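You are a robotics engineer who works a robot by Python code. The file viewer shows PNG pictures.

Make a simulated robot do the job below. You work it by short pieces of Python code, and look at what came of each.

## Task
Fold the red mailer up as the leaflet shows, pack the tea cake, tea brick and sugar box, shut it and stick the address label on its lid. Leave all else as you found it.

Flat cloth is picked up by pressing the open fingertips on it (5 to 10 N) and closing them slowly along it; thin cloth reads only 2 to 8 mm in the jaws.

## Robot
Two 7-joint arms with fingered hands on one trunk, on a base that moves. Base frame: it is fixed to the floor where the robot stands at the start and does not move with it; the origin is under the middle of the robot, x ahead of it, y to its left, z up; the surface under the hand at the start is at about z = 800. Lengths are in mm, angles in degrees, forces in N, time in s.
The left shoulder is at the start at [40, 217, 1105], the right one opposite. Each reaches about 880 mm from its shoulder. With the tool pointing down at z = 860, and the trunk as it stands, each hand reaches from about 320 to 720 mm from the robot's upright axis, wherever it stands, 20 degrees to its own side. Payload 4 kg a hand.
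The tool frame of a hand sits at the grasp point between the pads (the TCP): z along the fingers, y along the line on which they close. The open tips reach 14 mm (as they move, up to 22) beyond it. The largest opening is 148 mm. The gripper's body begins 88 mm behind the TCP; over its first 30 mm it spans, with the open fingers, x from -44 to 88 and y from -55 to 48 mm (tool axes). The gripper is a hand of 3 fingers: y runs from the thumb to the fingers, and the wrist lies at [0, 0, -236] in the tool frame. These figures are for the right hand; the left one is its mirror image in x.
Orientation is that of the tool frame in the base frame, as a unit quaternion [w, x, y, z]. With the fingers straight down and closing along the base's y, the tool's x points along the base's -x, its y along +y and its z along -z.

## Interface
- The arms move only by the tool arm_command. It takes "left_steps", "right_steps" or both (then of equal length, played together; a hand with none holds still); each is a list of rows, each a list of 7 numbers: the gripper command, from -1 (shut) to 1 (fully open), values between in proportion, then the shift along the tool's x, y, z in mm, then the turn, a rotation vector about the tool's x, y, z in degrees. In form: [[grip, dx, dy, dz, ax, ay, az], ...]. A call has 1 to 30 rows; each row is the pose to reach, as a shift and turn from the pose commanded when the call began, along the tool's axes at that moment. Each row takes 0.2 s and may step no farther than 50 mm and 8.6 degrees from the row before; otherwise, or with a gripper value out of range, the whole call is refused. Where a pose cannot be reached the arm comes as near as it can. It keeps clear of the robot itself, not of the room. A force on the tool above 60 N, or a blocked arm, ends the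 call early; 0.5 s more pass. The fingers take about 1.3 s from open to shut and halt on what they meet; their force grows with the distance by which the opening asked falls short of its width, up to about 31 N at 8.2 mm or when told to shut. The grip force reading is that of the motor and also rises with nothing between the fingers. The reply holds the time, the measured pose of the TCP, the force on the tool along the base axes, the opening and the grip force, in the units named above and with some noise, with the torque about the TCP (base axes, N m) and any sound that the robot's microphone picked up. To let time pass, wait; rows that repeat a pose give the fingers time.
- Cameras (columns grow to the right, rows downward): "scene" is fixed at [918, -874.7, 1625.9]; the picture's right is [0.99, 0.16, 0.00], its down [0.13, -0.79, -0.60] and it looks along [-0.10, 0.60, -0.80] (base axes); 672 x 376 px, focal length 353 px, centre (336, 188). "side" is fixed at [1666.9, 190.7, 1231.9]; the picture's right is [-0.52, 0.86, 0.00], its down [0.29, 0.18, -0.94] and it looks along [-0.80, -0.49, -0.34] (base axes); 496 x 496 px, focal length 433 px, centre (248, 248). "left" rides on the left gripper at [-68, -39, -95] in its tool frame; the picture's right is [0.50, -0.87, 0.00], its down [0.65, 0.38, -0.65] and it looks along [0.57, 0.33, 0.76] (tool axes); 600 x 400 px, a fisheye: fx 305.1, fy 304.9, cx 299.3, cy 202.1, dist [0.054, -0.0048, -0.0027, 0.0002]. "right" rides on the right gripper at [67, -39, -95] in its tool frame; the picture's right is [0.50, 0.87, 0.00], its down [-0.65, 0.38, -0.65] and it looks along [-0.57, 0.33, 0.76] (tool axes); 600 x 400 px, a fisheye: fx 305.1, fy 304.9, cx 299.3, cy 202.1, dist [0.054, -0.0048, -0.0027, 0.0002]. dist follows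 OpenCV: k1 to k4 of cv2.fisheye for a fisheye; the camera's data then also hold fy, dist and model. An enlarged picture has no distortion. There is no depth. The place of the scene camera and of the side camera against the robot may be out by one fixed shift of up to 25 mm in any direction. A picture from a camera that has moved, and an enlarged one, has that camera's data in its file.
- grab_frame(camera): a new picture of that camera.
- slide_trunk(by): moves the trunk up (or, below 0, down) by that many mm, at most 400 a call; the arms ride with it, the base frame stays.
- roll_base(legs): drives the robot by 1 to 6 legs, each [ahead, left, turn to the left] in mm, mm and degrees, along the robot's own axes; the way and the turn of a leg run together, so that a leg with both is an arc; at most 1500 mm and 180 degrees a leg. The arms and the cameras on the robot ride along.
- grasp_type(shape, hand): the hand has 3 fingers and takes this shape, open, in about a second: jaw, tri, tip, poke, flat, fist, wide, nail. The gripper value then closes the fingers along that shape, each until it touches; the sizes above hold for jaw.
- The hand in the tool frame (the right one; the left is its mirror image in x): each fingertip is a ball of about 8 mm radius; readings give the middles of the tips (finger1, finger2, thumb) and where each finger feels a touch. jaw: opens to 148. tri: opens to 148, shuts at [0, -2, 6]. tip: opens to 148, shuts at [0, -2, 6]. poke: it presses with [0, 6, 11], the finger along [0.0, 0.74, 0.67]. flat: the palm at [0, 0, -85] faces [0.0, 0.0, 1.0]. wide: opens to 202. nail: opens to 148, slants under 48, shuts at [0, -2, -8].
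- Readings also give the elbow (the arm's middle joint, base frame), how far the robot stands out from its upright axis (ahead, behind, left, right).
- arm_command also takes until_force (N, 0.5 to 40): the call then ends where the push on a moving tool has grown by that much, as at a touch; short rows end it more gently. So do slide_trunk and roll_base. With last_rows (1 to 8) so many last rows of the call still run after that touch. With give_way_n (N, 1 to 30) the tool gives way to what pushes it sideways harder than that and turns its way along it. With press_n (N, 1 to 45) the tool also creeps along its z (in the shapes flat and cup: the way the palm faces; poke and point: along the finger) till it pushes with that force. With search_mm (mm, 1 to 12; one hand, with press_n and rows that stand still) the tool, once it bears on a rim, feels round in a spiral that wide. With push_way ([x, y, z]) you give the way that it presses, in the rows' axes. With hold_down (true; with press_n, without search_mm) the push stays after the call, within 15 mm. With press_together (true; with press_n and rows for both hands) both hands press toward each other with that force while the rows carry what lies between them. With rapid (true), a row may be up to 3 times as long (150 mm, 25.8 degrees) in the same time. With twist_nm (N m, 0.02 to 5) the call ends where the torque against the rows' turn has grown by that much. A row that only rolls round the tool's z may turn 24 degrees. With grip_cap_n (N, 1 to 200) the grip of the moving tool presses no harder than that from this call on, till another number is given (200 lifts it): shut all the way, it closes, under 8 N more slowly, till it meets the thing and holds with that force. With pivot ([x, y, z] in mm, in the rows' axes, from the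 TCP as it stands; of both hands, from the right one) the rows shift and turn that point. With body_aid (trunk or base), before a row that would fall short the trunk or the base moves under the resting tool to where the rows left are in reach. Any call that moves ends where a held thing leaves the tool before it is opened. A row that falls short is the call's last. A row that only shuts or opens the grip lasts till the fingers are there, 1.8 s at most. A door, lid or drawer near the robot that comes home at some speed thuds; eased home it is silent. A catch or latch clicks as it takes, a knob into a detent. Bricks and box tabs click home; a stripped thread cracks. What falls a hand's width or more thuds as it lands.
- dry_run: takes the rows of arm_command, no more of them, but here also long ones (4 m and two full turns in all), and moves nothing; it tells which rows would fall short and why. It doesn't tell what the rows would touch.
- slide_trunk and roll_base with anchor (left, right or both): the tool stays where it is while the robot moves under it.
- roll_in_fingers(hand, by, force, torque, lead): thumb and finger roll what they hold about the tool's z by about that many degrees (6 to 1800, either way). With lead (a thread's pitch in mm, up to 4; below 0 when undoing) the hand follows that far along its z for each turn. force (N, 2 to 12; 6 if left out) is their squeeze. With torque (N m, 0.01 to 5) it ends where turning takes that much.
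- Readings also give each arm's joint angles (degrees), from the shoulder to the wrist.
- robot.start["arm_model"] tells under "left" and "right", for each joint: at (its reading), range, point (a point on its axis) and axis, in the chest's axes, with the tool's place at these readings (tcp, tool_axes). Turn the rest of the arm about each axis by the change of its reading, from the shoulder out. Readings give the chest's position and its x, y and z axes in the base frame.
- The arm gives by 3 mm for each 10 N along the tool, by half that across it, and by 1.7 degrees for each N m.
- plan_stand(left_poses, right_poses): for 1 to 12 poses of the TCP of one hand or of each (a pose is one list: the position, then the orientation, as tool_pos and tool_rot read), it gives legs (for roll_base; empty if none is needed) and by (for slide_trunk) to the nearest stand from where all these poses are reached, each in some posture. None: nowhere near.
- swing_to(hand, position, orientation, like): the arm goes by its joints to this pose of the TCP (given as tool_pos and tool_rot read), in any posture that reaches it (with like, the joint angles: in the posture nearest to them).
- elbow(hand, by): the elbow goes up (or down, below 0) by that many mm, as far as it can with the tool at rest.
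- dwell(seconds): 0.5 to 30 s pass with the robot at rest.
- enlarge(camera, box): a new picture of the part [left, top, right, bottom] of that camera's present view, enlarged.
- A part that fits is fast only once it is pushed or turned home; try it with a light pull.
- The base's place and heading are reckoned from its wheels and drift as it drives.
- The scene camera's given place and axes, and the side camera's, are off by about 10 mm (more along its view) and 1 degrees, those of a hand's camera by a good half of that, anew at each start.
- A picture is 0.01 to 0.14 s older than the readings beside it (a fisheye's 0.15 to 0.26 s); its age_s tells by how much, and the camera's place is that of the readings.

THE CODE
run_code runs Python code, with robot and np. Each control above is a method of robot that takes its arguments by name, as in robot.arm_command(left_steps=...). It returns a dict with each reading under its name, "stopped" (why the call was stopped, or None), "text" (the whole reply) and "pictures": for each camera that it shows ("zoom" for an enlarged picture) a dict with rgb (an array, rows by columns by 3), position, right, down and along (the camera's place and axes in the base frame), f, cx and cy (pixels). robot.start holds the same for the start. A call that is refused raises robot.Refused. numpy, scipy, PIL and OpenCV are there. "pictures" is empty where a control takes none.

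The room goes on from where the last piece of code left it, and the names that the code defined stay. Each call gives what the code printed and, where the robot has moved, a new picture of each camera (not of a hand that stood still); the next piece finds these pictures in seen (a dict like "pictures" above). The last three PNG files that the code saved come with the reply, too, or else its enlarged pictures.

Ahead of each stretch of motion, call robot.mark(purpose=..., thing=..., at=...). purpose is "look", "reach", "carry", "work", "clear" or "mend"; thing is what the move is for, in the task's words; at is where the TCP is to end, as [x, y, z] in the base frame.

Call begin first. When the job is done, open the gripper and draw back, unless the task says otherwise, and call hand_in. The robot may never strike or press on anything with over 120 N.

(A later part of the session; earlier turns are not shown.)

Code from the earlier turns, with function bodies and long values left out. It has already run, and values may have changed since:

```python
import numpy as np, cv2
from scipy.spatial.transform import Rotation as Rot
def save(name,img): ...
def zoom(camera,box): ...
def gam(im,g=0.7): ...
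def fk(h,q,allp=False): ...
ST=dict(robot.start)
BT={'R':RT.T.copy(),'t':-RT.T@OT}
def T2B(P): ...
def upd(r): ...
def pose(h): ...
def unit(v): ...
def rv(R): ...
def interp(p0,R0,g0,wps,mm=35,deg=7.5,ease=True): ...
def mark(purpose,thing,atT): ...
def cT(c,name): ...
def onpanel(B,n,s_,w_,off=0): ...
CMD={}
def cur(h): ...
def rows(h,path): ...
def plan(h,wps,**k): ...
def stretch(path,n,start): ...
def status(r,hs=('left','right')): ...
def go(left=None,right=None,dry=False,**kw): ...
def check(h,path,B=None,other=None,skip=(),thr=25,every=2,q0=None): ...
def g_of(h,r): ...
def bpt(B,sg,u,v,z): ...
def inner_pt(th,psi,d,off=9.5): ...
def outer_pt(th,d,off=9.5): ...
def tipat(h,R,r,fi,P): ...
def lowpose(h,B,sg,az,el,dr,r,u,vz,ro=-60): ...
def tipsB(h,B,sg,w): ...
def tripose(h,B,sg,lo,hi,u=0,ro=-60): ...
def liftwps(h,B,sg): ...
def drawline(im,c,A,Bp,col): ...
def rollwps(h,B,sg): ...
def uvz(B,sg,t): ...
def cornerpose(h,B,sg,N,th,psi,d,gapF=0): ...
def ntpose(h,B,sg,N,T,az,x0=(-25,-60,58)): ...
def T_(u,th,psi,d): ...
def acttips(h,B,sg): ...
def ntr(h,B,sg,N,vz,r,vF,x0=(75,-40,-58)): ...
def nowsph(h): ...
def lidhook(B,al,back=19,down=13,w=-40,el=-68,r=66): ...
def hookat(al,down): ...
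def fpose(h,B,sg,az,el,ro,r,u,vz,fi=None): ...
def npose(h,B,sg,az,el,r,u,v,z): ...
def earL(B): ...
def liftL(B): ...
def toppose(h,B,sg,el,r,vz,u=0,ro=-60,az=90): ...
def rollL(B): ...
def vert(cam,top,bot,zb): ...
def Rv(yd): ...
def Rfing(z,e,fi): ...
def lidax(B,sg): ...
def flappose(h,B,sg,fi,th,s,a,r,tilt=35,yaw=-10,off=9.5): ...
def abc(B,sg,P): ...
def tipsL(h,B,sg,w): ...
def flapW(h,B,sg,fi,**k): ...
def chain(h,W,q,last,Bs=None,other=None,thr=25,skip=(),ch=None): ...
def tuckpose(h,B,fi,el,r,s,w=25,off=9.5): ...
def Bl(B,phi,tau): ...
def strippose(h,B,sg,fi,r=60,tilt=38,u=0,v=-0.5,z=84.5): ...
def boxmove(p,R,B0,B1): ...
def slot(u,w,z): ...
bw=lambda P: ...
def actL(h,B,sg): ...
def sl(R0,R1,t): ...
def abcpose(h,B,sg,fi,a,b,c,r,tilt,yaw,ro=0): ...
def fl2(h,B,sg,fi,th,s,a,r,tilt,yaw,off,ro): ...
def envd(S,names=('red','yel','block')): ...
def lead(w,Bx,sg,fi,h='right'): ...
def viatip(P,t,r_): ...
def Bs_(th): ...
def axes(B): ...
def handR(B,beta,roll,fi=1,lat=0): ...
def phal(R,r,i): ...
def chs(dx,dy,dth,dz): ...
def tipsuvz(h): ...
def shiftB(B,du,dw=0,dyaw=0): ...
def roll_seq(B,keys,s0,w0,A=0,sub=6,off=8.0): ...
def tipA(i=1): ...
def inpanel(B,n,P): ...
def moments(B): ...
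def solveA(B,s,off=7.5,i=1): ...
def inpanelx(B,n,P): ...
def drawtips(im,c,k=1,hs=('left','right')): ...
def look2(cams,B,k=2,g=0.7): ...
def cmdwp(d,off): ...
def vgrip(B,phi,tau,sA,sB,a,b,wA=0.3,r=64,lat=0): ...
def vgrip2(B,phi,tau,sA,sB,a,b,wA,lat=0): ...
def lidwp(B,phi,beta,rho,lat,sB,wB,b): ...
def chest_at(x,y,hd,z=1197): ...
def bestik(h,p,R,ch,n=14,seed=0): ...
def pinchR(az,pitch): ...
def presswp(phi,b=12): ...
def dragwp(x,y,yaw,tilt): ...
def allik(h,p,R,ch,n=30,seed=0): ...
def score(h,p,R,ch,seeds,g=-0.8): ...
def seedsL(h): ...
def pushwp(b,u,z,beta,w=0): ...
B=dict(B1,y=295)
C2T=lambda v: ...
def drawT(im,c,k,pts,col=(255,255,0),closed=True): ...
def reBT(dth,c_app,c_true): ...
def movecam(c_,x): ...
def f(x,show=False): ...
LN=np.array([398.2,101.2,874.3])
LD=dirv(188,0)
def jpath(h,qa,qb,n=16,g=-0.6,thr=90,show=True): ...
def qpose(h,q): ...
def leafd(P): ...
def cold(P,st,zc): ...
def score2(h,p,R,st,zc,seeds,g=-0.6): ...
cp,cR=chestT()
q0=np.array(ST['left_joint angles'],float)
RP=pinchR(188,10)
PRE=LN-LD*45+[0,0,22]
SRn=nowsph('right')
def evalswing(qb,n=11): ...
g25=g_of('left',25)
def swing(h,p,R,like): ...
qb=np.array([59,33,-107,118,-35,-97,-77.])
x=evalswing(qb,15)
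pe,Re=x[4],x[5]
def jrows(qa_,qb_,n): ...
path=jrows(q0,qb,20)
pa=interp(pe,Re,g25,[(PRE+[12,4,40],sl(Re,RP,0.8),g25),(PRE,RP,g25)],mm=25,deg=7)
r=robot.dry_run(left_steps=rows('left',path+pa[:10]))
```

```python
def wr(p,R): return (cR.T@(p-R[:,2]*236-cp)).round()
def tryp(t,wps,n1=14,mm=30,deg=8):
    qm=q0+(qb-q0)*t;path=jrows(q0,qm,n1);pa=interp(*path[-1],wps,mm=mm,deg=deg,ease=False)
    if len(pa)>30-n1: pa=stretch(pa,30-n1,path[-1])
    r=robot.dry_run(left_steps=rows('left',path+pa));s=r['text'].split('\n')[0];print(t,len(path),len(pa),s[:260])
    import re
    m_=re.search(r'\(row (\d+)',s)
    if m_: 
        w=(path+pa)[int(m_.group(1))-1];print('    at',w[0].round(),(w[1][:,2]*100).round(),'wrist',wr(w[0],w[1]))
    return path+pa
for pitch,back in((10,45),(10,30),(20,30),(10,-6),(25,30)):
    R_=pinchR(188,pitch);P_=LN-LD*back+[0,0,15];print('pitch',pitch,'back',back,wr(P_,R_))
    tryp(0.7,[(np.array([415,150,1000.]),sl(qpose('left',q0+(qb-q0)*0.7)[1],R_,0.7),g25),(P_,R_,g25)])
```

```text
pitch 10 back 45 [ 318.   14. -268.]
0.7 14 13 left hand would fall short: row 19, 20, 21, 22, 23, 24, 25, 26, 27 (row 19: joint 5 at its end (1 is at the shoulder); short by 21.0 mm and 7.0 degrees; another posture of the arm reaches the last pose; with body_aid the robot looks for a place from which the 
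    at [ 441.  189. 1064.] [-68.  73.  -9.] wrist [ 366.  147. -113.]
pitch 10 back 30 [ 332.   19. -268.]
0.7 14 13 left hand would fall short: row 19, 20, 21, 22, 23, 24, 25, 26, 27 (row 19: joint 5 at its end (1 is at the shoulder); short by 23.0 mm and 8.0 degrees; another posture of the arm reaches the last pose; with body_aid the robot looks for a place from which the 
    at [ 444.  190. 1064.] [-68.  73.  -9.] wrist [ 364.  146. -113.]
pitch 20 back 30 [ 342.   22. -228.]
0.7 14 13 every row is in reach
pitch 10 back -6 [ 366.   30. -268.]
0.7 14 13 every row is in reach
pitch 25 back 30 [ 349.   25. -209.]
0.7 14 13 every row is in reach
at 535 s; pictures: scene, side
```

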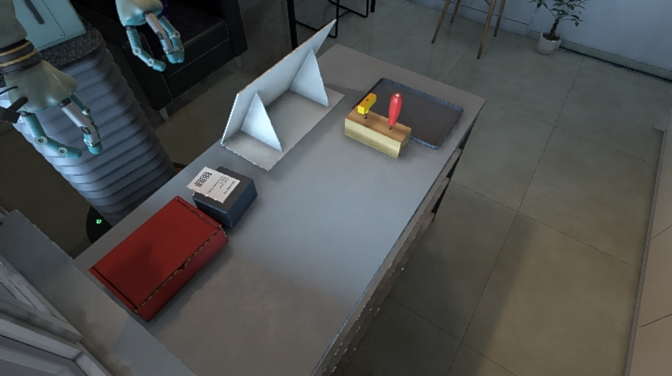

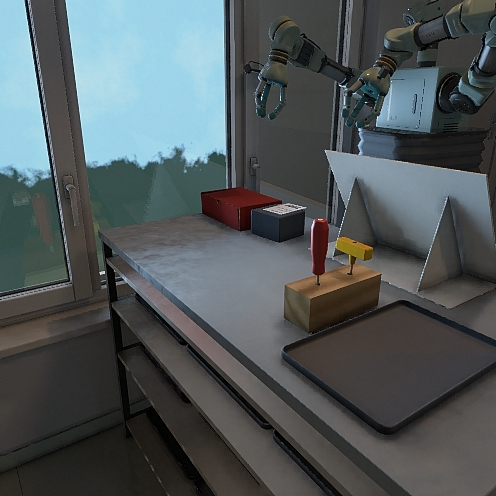

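```python
RP=pinchR(188,14);PRE=LN-LD*30+[0,0,14];print(wr(PRE,RP))
rs=np.random.RandomState(2);cand=[]
for i in range(1500):
    qe=np.array([rs.uniform(50,85),rs.uniform(10,40),rs.uniform(-115,-85),rs.uniform(100,120),rs.uniform(-55,10),rs.uniform(-100,-50),rs.uniform(-100,-45)])
    p,R,P,_=fk('left',qe,True)
    if P[5][0]<352 or p[2]<-200: continue
    dm,dev,sink,L,pe_,Re_=evalswing(qe,8)
    if dm>85 and dev<175 and sink<35: cand.append((L+1.5*np.linalg.norm(rv(Re_.T@RP)),dm,dev,qe,pe_,Re_))
cand.sort(key=lambda x:x[0]);print(len(cand))
for x in cand[:6]:print(round(x[0]),round(x[1]),round(x[2]),x[3].round(),x[4].round(),(x[5][:,2]*100).round(),round(np.linalg.norm(rv(x[5].T@RP))),wr(x[4],x[5]))
```

```text
[ 335.   20. -253.]
25
690 89 112 [  67.   38. -106.  118.  -51.  -60.  -95.] [ 479.  187. 1044.] [-55.  79.  27.] 69 [ 356.  162. -217.]
722 85 93 [  73.   34. -114.  117.  -52.  -72. -100.] [ 499.  204. 1066.] [-50.  79.  37.] 74 [ 352.  144. -219.]
749 94 137 [  76.   27. -114.  112.  -25.  -64.  -67.] [ 451.  248. 1000.] [-62.  78.   3.] 67 [ 379.  103. -205.]
765 85 104 [  78.   26. -112.  109.  -38.  -53.  -69.] [ 467.  279. 1025.] [-47.  88.   8.] 75 [ 399.   97. -192.]
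820 99 103 [ 65.  30. -99. 117. -47. -54. -58.] [ 511.  260. 1064.] [-46.  84.  27.] 88 [ 356.  100. -198.]
844 88 111 [  82.   18. -114.  109.  -24.  -58.  -91.] [ 483.  324. 1034.] [-48.  88.   3.] 70 [ 388.   49. -170.]
at 535 s; pictures: none, as the robot has not moved
```

```python
mark('reach','address label',PRE)
done=False
for x in cand[:4]:
    try:
        r=swing('left',x[4],x[5],x[3]);done=True;break
    except robot.Refused as e: print('refused',x[3].round(),e)
if done:
    p_,R_=pose('left')
    pa=plan('left',[(np.array([445,125,950.]),sl(R_,RP,0.8),g25),(PRE,RP,g25)],mm=25,deg=7)
    o=check('left',pa,B,SRn,('leaflet','shelves'),60,2);go(left=pa,dry=True)
```

```text
refused [  67.   38. -106.  118.  -51.  -60.  -95.] it found no way there; nothing moved
refused [  73.   34. -114.  117.  -52.  -72. -100.] it found no way there; nothing moved
t=539.8 stopped: None [] {}
  left p [ 451.1  248.6 1000.4] z [-62.  79.   3.] F [ 0.4 -0.2 -0.6] M [-0.01, -0.02, 0.01] w 33.5 gf 0.0 q [  76.   27. -113.  112.  -26.  -64.  -69.] elb [ 574. -188. 1110.]
0 [ 451.  236. 1000.] [  76.   28. -113.  115.  -20.  -67.  -73.] elb [ 572. -196. 1109.]  
2 [450. 198. 994.] [  76.   29. -111.  122.   -2.  -84.  -82.] elb [ 574. -203. 1107.]  
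4 [449. 167. 982.] [  72.   28. -107.  125.   13. -101.  -87.] elb [ 578. -197. 1088.]  
6 [447. 141. 966.] [  66.   25. -101.  125.   24. -120.  -88.] elb [ 587. -181. 1055.]  
8 [444. 121. 944.] [  59.   21.  -95.  120.   32. -135.  -89.] elb [ 603. -160. 1016.]  
10 [431. 107. 899.] [  54.   18.  -95.  109.   32. -139.  -87.] elb [ 617. -142.  991.]  disp/tip1:38 table/f1:47 sidep/tipT:52 stripp/tipT:52 rear/tipT:54 earRp/tipT:56 innerp/tipT:59
11 [428. 105. 888.] [  54.   17.  -95.  106.   31. -139.  -87.] elb [ 620. -137.  986.]  disp/tipT:30 table/f1:36 sidep/tipT:47 stripp/tipT:47 rear/tipT:50 earRp/tipT:51 innerp/tipT:54 lid/th:56 dustp/th:57
every row is in reach
left fingertips at the last pose, as now bent (base frame): [[455.0, -320.0, 899.0], [440.0, -338.0, 861.0], [443.0, -361.0, 898.0]]
at 540 s; pictures: scene, left, side
```

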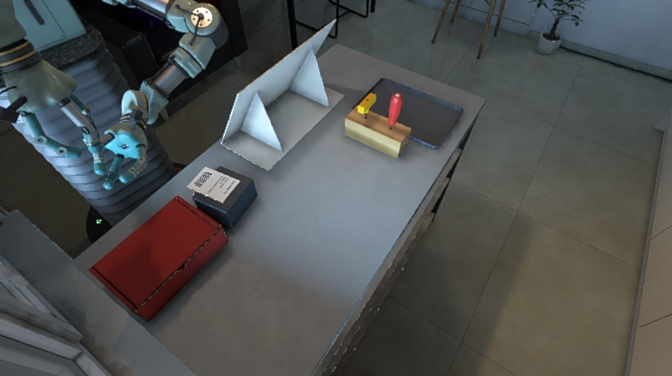

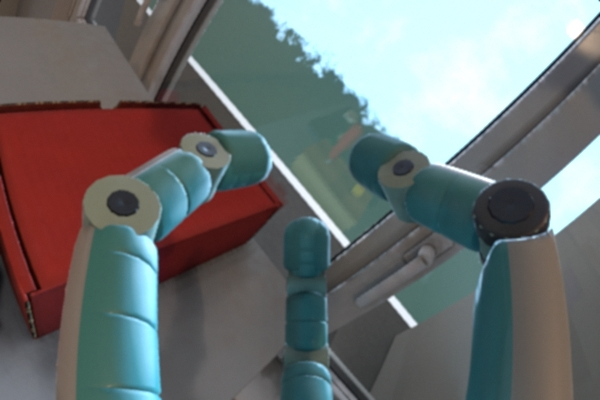

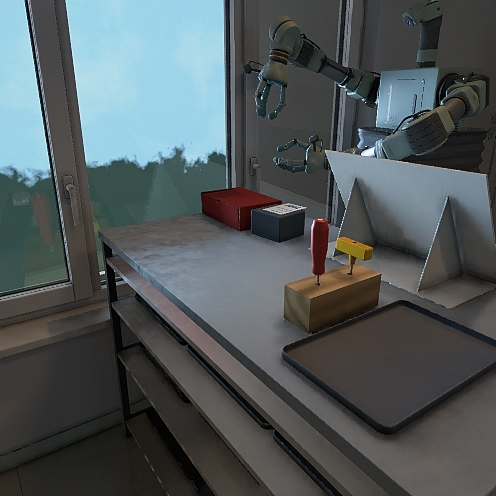

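```python
mark('reach','address label',PRE)
r=go(left=pa)
def drawlabel(im,c_,k,N,Dv,z=None):
    s=np.cross([0,0,1.],Dv);s=unit(s)*37.6;return drawT(im,c_,k,[N+s,N-s,N-s+Dv*113.5,N+s+Dv*113.5],(255,0,255))
def look3(cams,B,lab=None,k=2,g=0.75):
    out=[]
    for i,(nm,box) in enumerate(cams):
        c_=zoom(nm,box) if box is not None else robot.grab_frame(camera=nm)['pictures'][nm]
        ct=cT(c_,nm);im=np.ascontiguousarray(cv2.resize(gam(c_['rgb'],g),None,fx=k,fy=k,interpolation=cv2.INTER_CUBIC))
        if B is not None:
            im=drawT(im,ct,k,[onpanel(B,'lid',s,w,-1.5) for s,w in((0,-111.3),(0,111.3),(152,111.3),(152,-111.3))])
        if lab is not None: im=drawlabel(im,ct,k,*lab)
        im=drawtips(im,ct,k);save('o%d.png'%i,im);ct['raw']=c_;out.append(ct)
    return out
c=look3([('left',None),('scene',[130,130,270,235]),('side',[245,165,345,250])],B,(LN,LD),k=1.7)
```

```text
t=542.8 stopped: None [] {}
  left p [428.4 105.  888.2] z [-96. -13. -24.] F [0.5 0.4 0.3] M [-0.0, 0.01, -0.03] w 33.5 gf 0.1 q [  53.   18.  -94.  107.   30. -139.  -88.] elb [ 627. -139.  981.]
at 543 s; pictures: scene, left, side, o0.png, o1.png, o2.png
```

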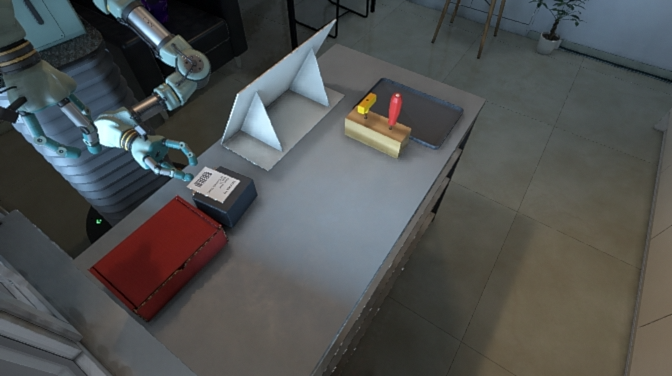

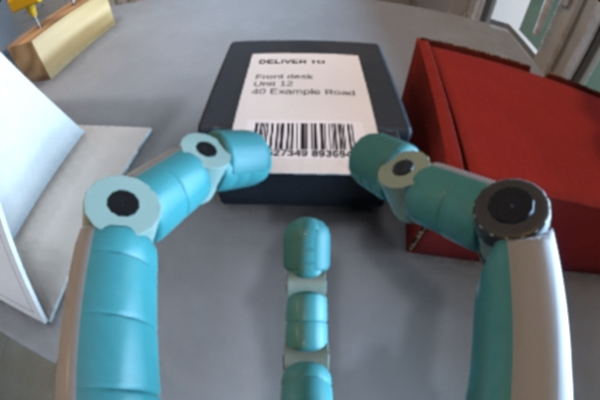

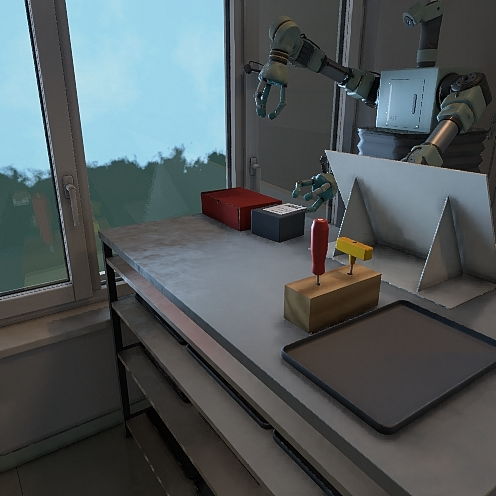

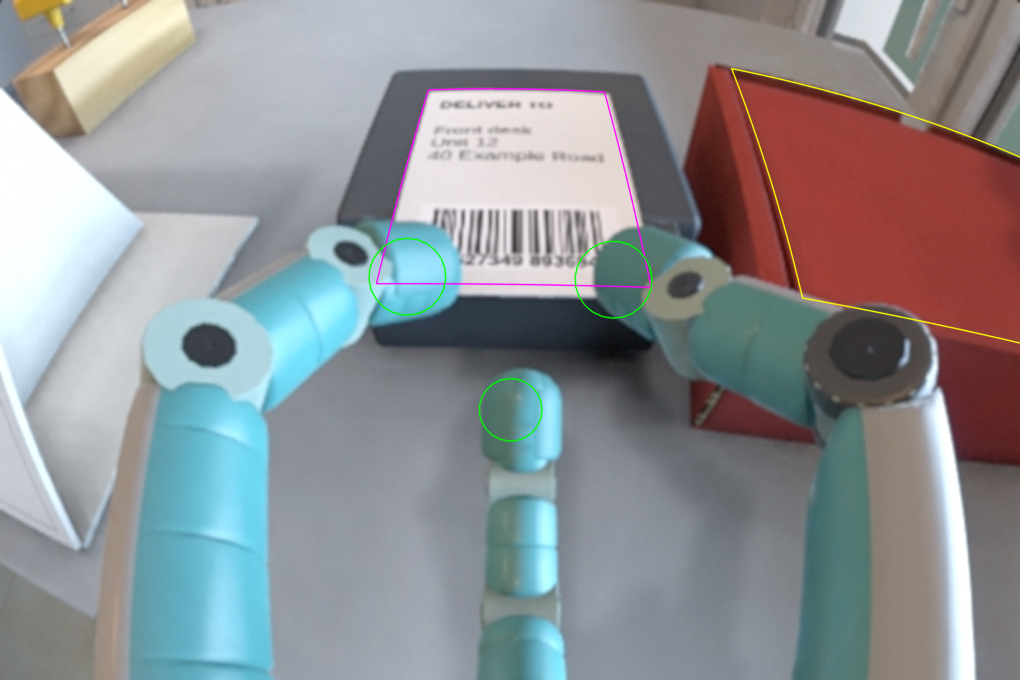

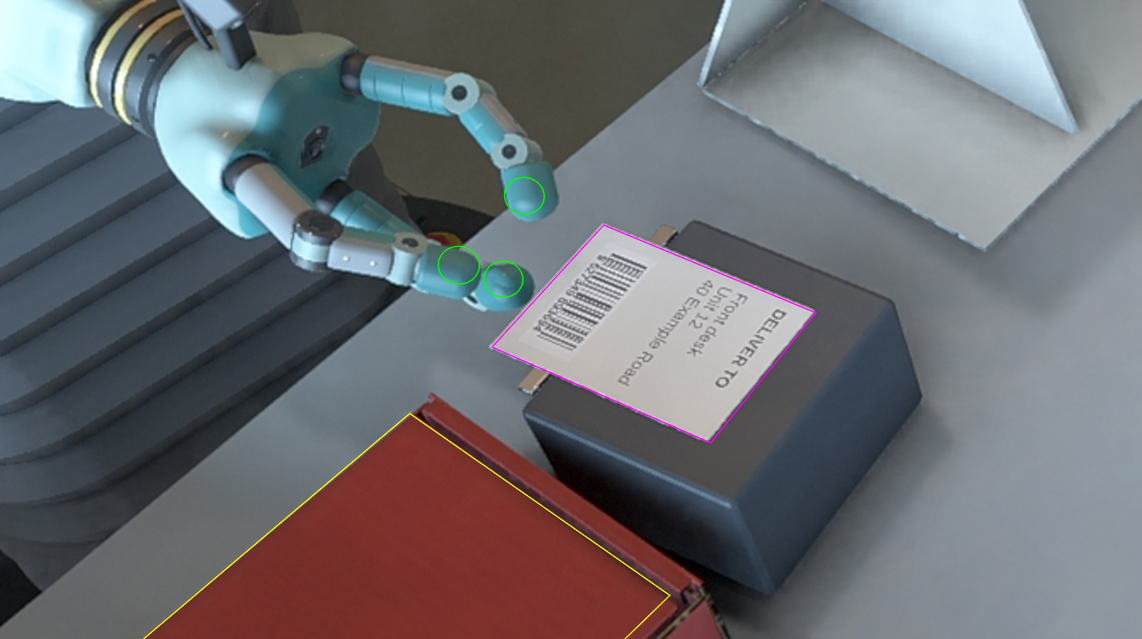

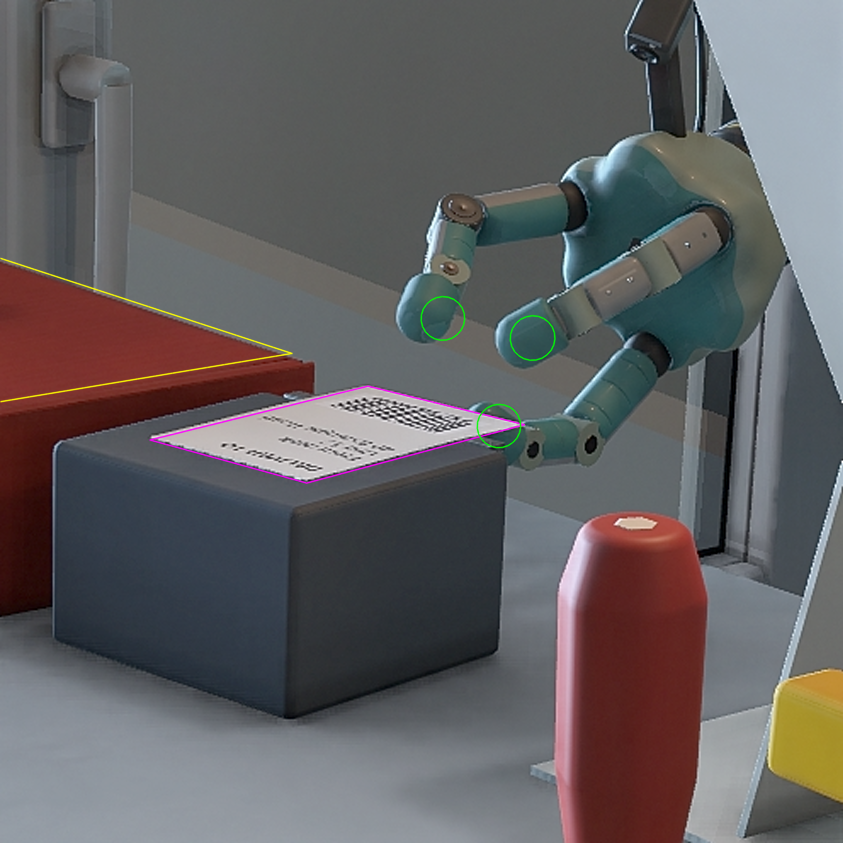

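```python
BT['t']=BT['t']+np.array([-3,1.5,0]);
if 'left' in CMD: CMD['left']=(CMD['left'][0]+np.array([-3,1.5,0]),)+CMD['left'][1:]
CMD.pop('right',None)
RP=pinchR(188,10);PK=LN+LD*7+[0,0,5.3]
pa=plan('left',[(LN-LD*10+[0,0,7],sl(cur('left')[1],RP,0.7),g25),(PK,RP,g25)],mm=10,deg=3);print(len(pa))
mark('reach','address label',PK)
r=go(left=pa)
c=look3([('left',[150,20,450,300]),('side',[265,180,335,240])],None,(LN,LD),k=1.6)
```

```text
5
t=544.2 stopped: None [] {}
  left p [392.8  99.9 879.6] z [-97. -14. -18.] F [-0.9 -0.2  0.7] M [0.05, 0.01, 0.01] w 33.5 gf 0.2 q [  56.   18. -100.  100.   25. -130.  -87.] elb [ 614. -136. 1001.]
at 544 s; pictures: scene, left, side, o0.png, o1.png
```

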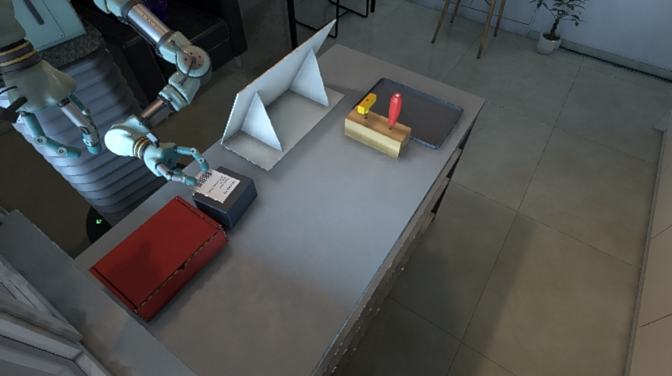

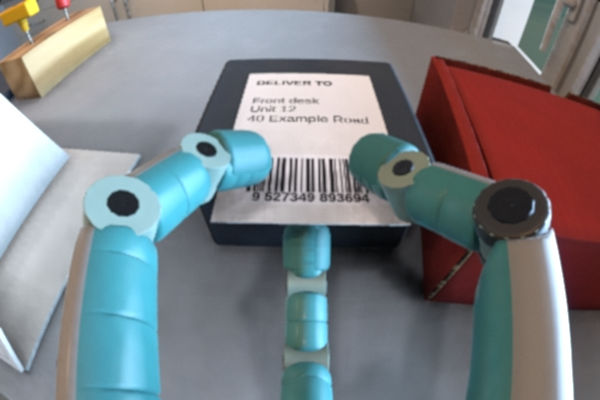

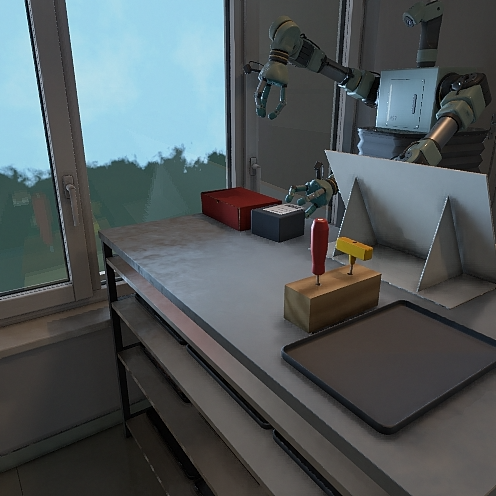

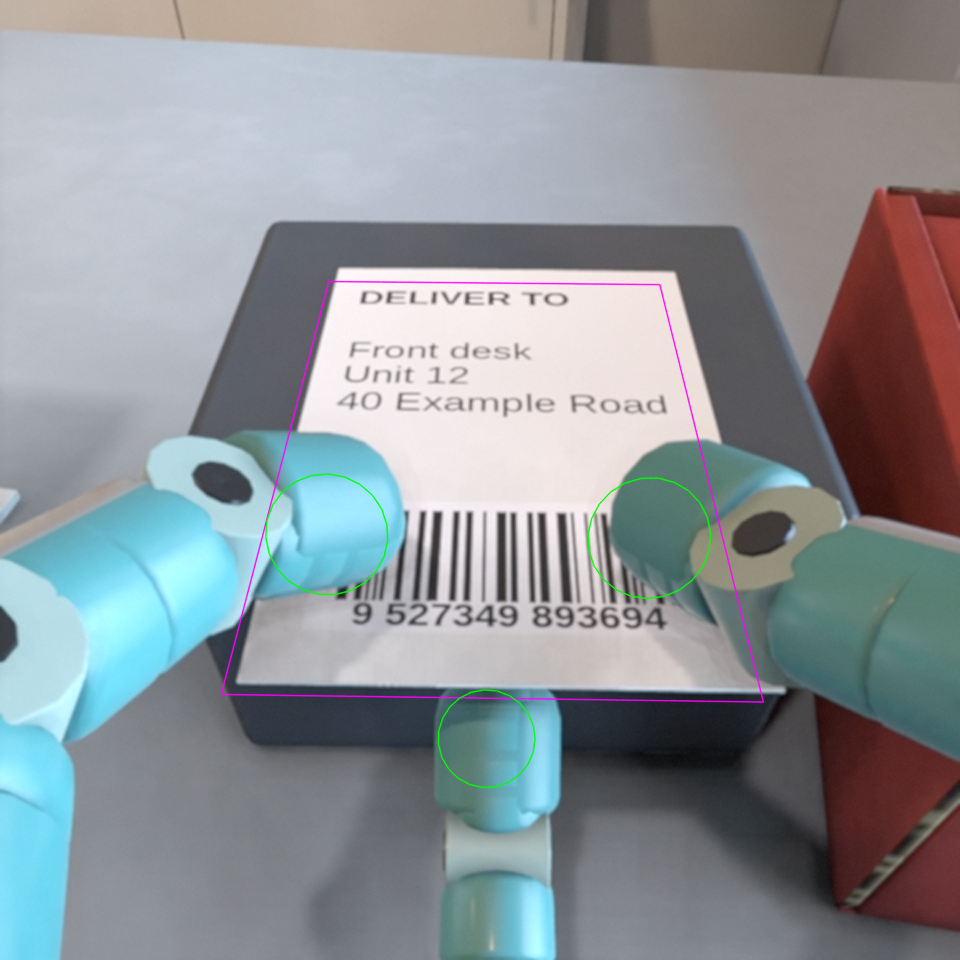

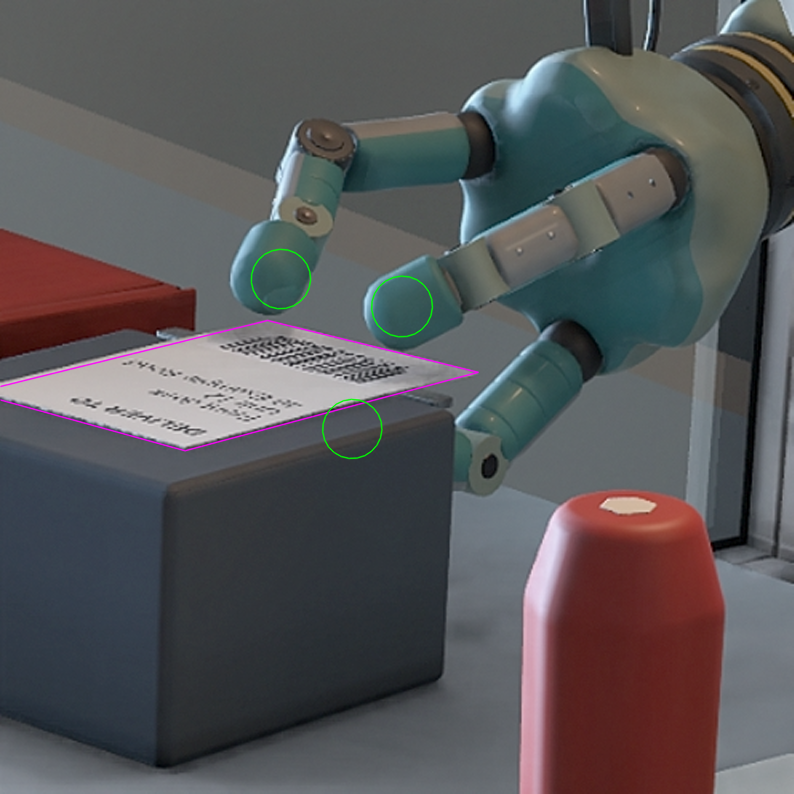

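```python
p0,R0,_=cur('left');p1=p0+LD*2.5
mark('work','address label',p1)
r=go(left=[(p1,R0,g_of('left',19)),(p1,R0,-1)],grip_cap_n=10);print(ST['left_fingertips'])
c=look3([('left',[150,20,450,300]),('side',[250,180,335,245]),('scene',[165,140,255,215])],None,(LN,LD),k=1.5)
```

```text
t=545.9 stopped: None [] {'left_touch': [None, [2.6, 2.2, 5.1], None]}
  left p [387.9  99.5 879.6] z [-97. -14. -18.] F [-1.  -0.4  0.9] M [-0.03, 0.01, 0.0] w 0.1 gf 7.2 q [  57.   18. -100.   99.   25. -130.  -87.] elb [ 611. -136. 1004.]
[[-6.1, 3.1, 5.9], [7.9, 4.3, 6.1], [0.7, -7.8, 6.1]]
at 546 s; pictures: scene, left, side, o0.png, o1.png, o2.png
```

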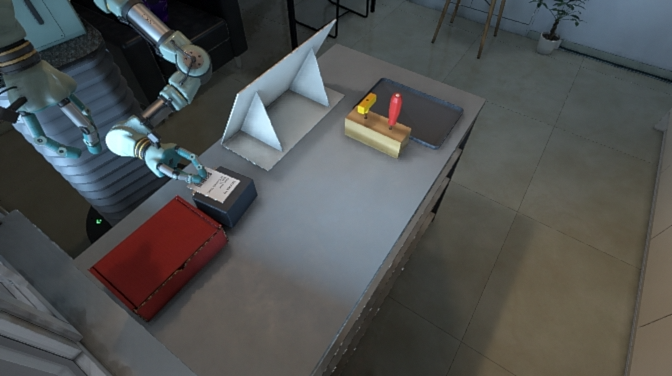

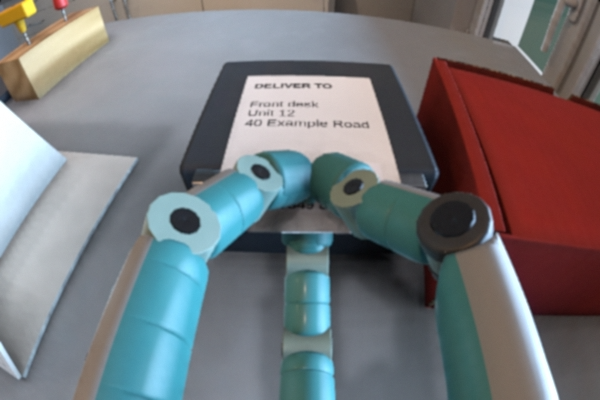

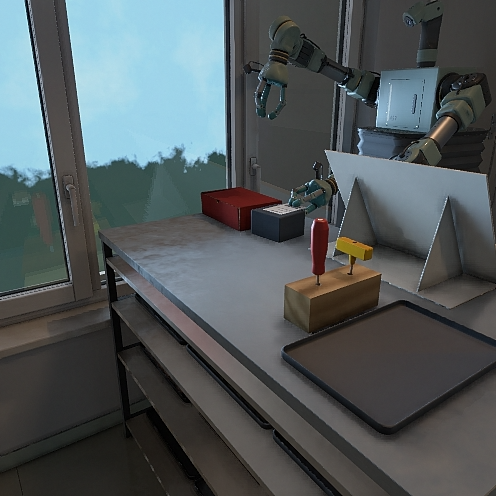

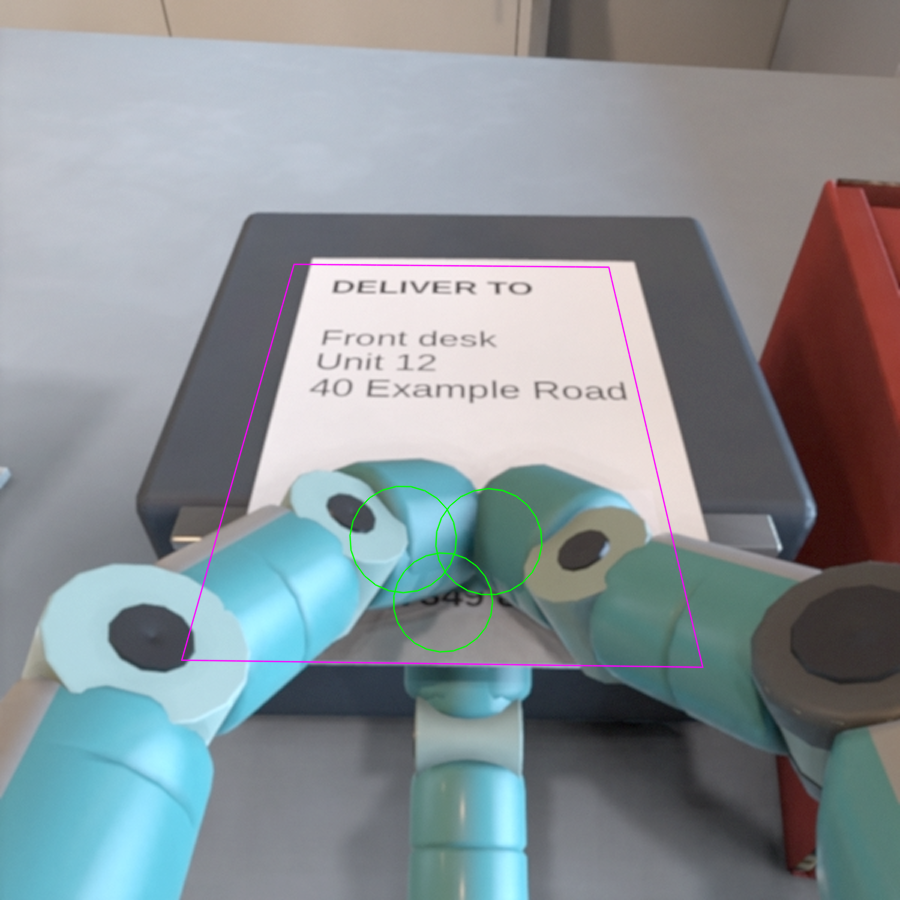

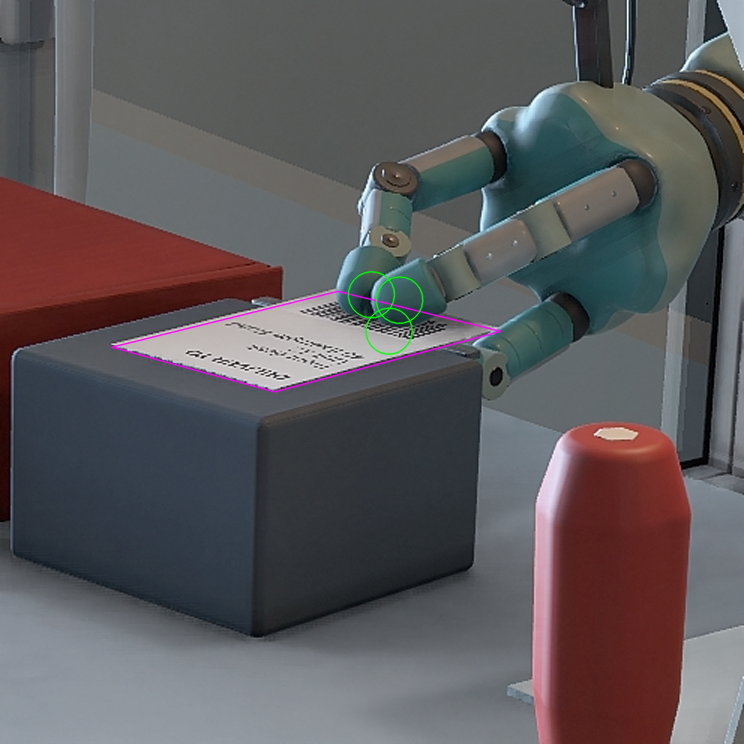

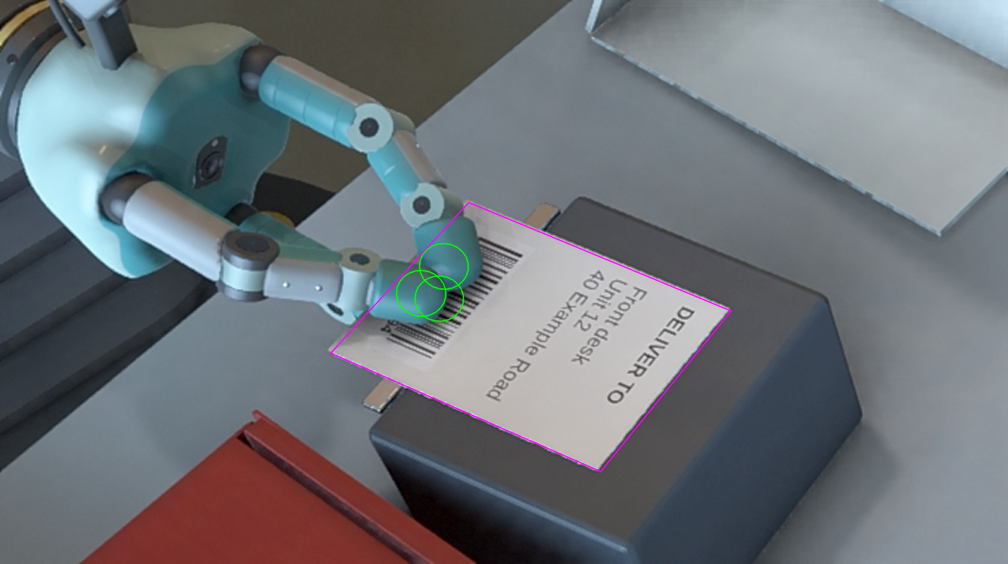

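```python
p0,R0,_=cur('left');FE=LN+LD*113.5;Lr=np.linalg.norm((p0-FE)[:2])
wps=[]
for a,pt,sl_ in((8,12,1.5),(16,16,3),(24,20,3),(30,22,1)):
    P=FE-LD*(Lr*np.cos(np.radians(a))-sl_)+[0,0,Lr*np.sin(np.radians(a))];P[2]+=p0[2]-FE[2]
    wps.append((P,pinchR(188,pt),-1))
wps.append((wps[-1][0]+[0,0,22],pinchR(188,20),-1))
pa=plan('left',wps,mm=6,deg=3);print(len(pa),wps[-1][0]);go(left=pa,dry=True)
mark('work','address label',wps[-1][0])
r=go(left=pa,until_force=5);print(ST['left_fingertips'])
c=look3([('left',[100,0,500,330]),('side',[240,165,340,245]),('scene',[150,125,270,220])],None,None,k=1.5)
```

```text
14 [374.   97.8 953.6]
every row is in reach
left fingertips at the last pose, as now bent (base frame): [[499.0, -347.0, 955.0], [493.0, -351.0, 943.0], [496.0, -359.0, 955.0]]
t=547.1 stopped: stopped in row 3 (left hand): the force on the tool changed by as much as was asked; the commanded pose now lies on the row's line, as far along as the tool got [] {'left_touch': [None, [4.5, 3.1, 10.0], None]}
  left p [390.2  99.9 884.1] z [-97. -14. -19.] F [-0.3  1.  -3. ] M [-0.03, -0.03, 0.01] w 0.1 gf 9.7 q [  57.   18.  -99.  100.   26. -130.  -88.] elb [ 608. -135. 1005.]
[[-5.2, 2.4, 6.3], [7.9, 5.4, 7.2], [-0.6, -6.0, 5.5]]
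at 547 s; pictures: scene, left, side, o0.png, o1.png, o2.png
```

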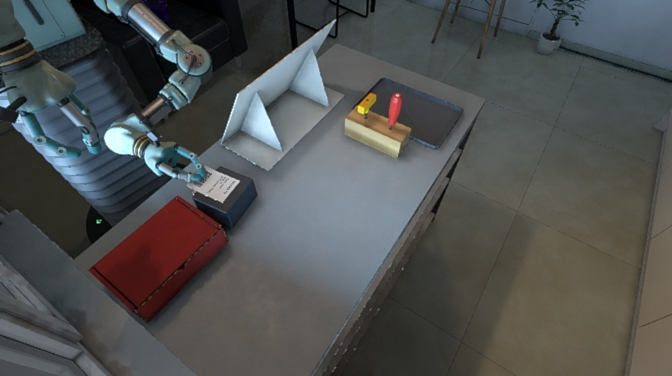

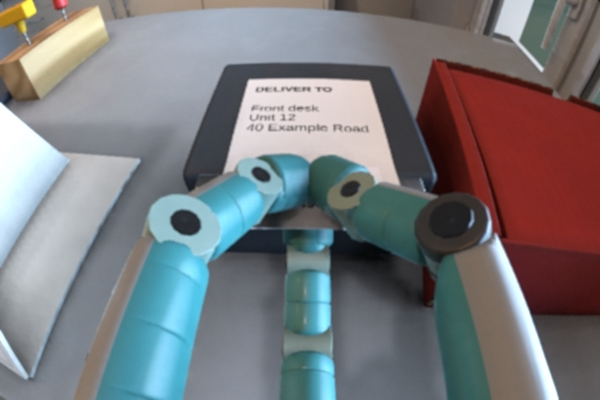

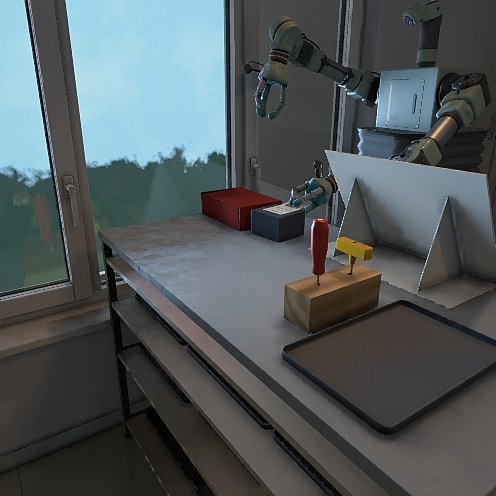

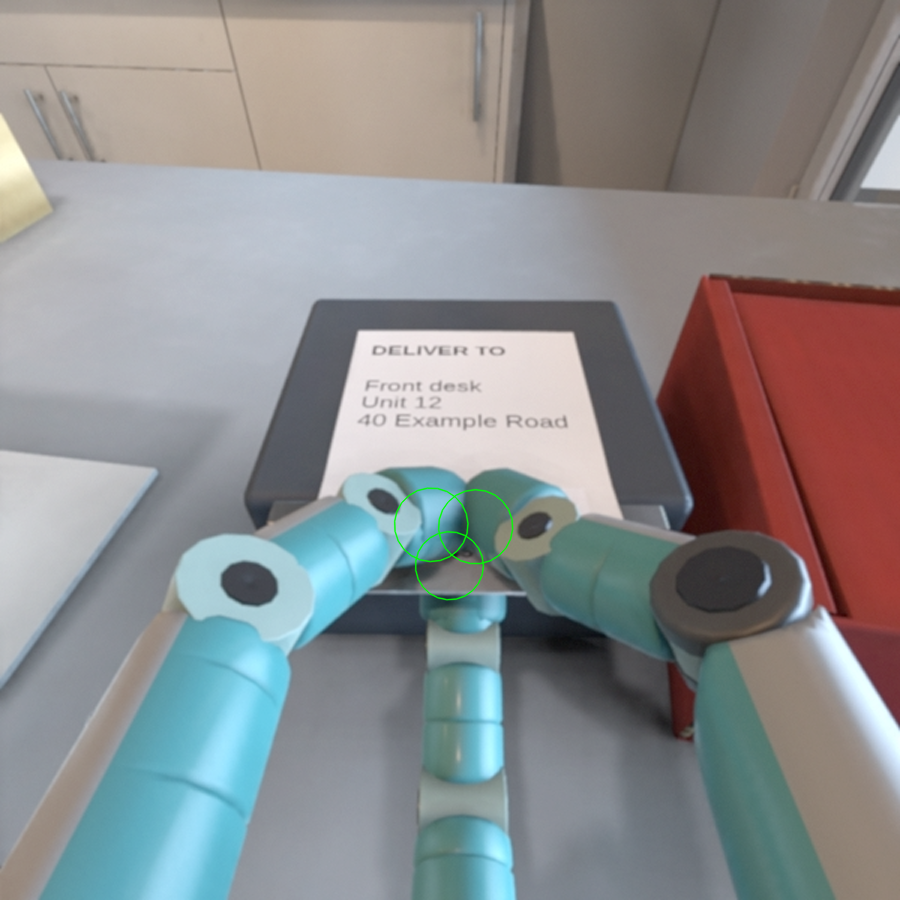

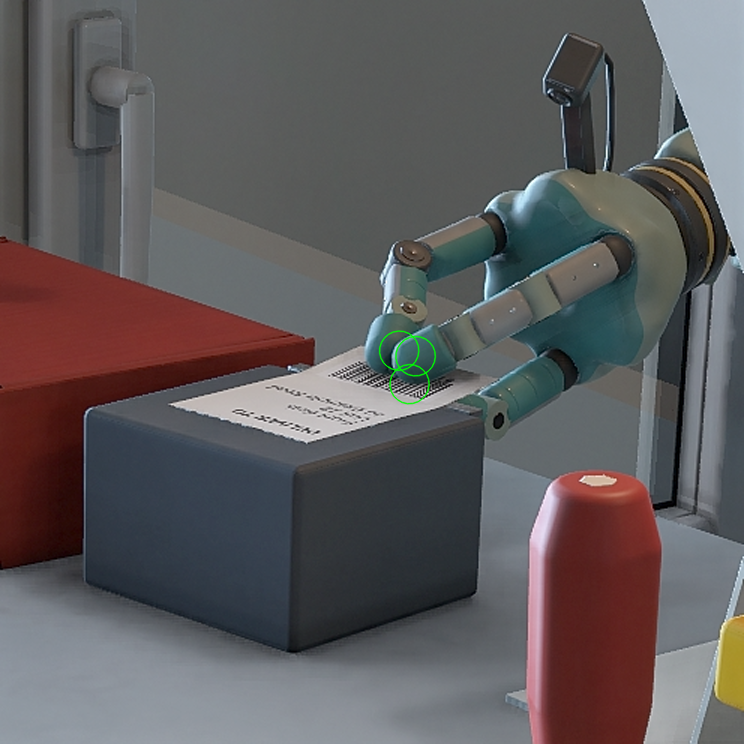

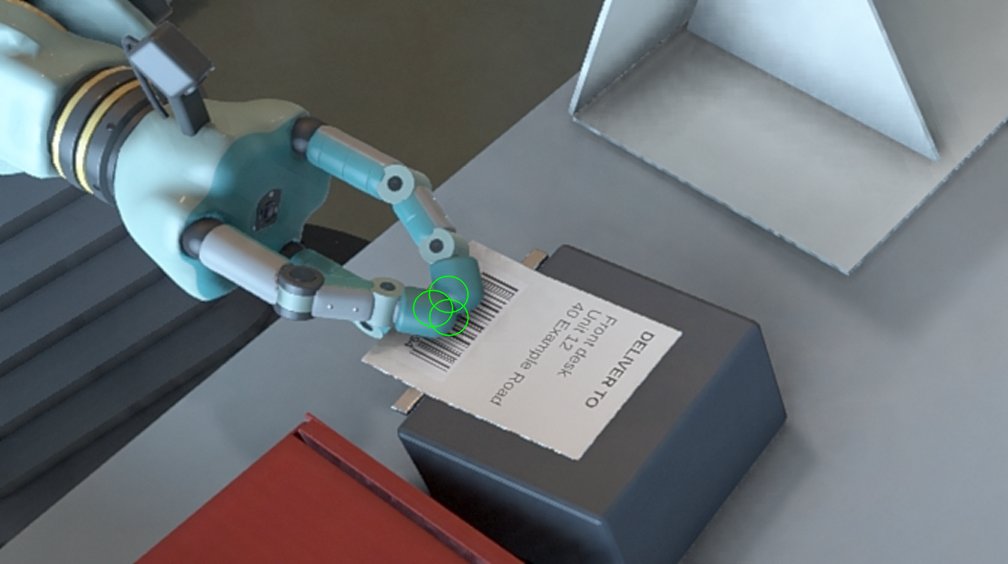

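```python
c=look3([('side',[250,180,335,245]),('scene',[165,140,255,215]),('scene',[180,165,215,200])],None,(LN,LD),k=1.5)
print(r['text'])
```

```text
clock: 547.1
left_tool_pos: [474.6, -345.8, 884.1]
left_tool_rot: [0.586, -0.097, 0.766, -0.248]
left_wrist_force: [-0.1, -1.0, -3.0]
left_wrist_torque: [0.04, 0.02, 0.01]
left_width: 0.1
left_gripper_force: 9.7
left_shape: jaw
left_fingertips: [[-5.2, 2.4, 6.3], [7.9, 5.4, 7.2], [-0.6, -6.0, 5.5]]
left_touch: [-, [4.5, 3.1, 10.0], -]
left_joint angles: [57.0, 18.2, -98.9, 100.3, 26.1, -129.9, -88.2]
left_elbow: [370.1, -42.6, 1004.9]
right_tool_pos: [407.4, -495.4, 1143.2]
right_tool_rot: [0.04, -0.61, 0.781, -0.125]
right_wrist_force: [0.3, 0.1, 0.8]
right_wrist_torque: [0.0, -0.01, 0.01]
right_width: 24.2
right_gripper_force: 0.3
right_shape: wide
right_fingertips: [[16.7, 10.2, 6.4], [-18.1, 9.7, 6.0], [0.0, -20.7, 5.9]]
right_joint angles: [113.7, 12.9, -99.6, 70.0, -112.3, 103.6, 4.0]
right_elbow: [86.2, -537.0, 1342.8]
left joints allow a turn about the tool's z of: [130.0, -220.0]
trunk travel left (down, up): [-372.0, 134.0]
robot x, y, heading: [-75.2, -108.0, -33.7]
stands out: [672.0, 276.0, 363.0, 342.0]
chest position: [-70.3, -108.8, 1200.8]
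chest axes: [[0.8321, -0.5546, -0.0051], [0.5546, 0.8321, 0.0], [0.0043, -0.0028, 1.0]]
stopped in row 3 (left hand): the force on the tool changed by as much as was asked; the commanded pose now lies on the row's line, as far along as the tool got
at 547 s; pictures: o0.png, o1.png, o2.png
```

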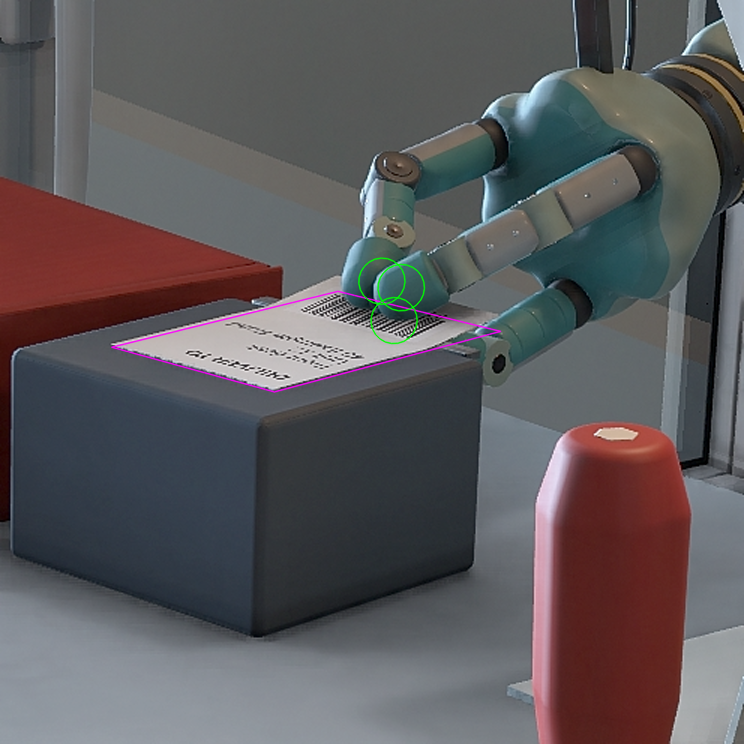

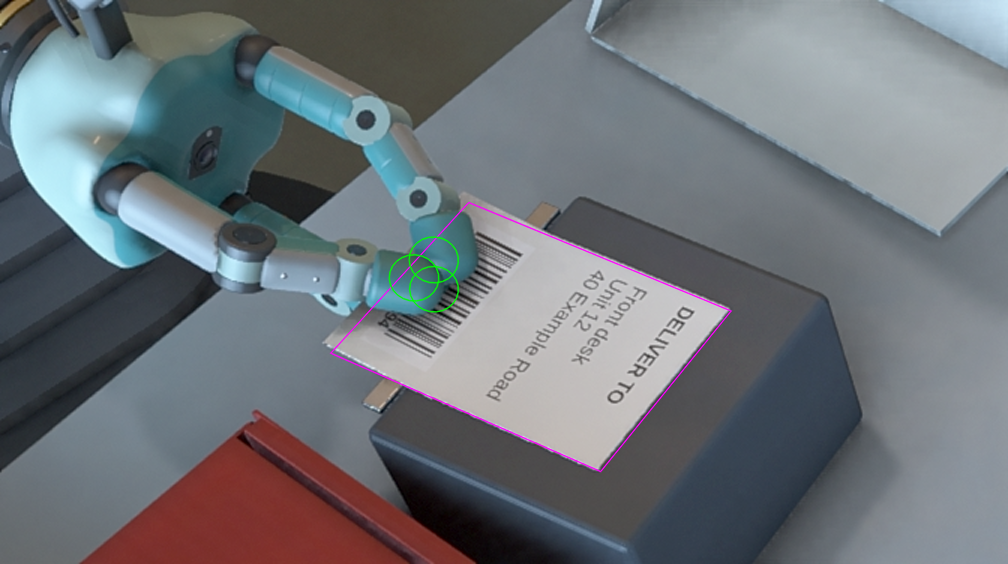

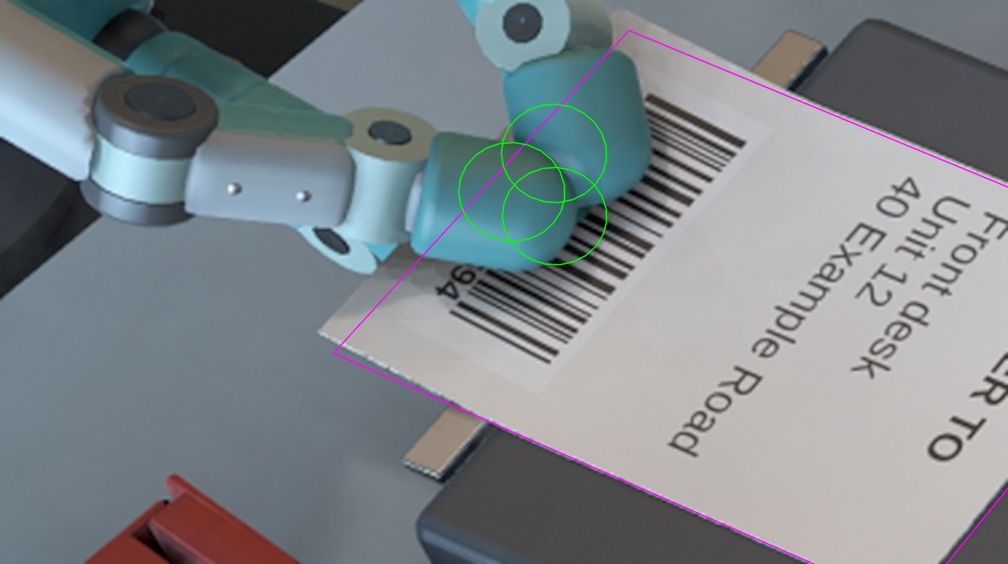

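```python
CMD.pop('left',None);p0,R0,_=cur('left')
wps=[(p0+LD*0.5+[0,0,5],pinchR(188,16),-1),(p0+LD*2+[0,0,11],pinchR(188,20),-1),(p0+LD*4+[0,0,18],pinchR(188,23),-1)]
pa=plan('left',wps,mm=2.5,deg=2.5,ease=False);print(len(pa))
mark('work','address label',wps[-1][0])
r=go(left=pa,until_force=6,grip_cap_n=18);print(ST['left_fingertips'])
c=look3([('side',[250,175,335,245]),('scene',[165,135,255,215])],None,(LN,LD),k=1.5)
```

```text
8
t=548.4 stopped: stopped in row 4 (left hand): the force on the tool changed by as much as was asked; the commanded pose now lies on the row's line, as far along as the tool got [] {'left_touch': [None, [5.1, 2.9, 11.9], None]}
  left p [389.6  99.9 884.3] z [-95. -13. -27.] F [ 2.   0.9 -4.8] M [-0.04, -0.04, 0.01] w 0.1 gf 18.1 q [  58.   19.  -97.  102.   30. -129.  -91.] elb [ 605. -141. 1009.]
[[-5.4, 3.7, 5.8], [7.9, 5.4, 7.2], [-0.2, -4.6, 5.4]]
at 548 s; pictures: scene, left, side, o0.png, o1.png
```

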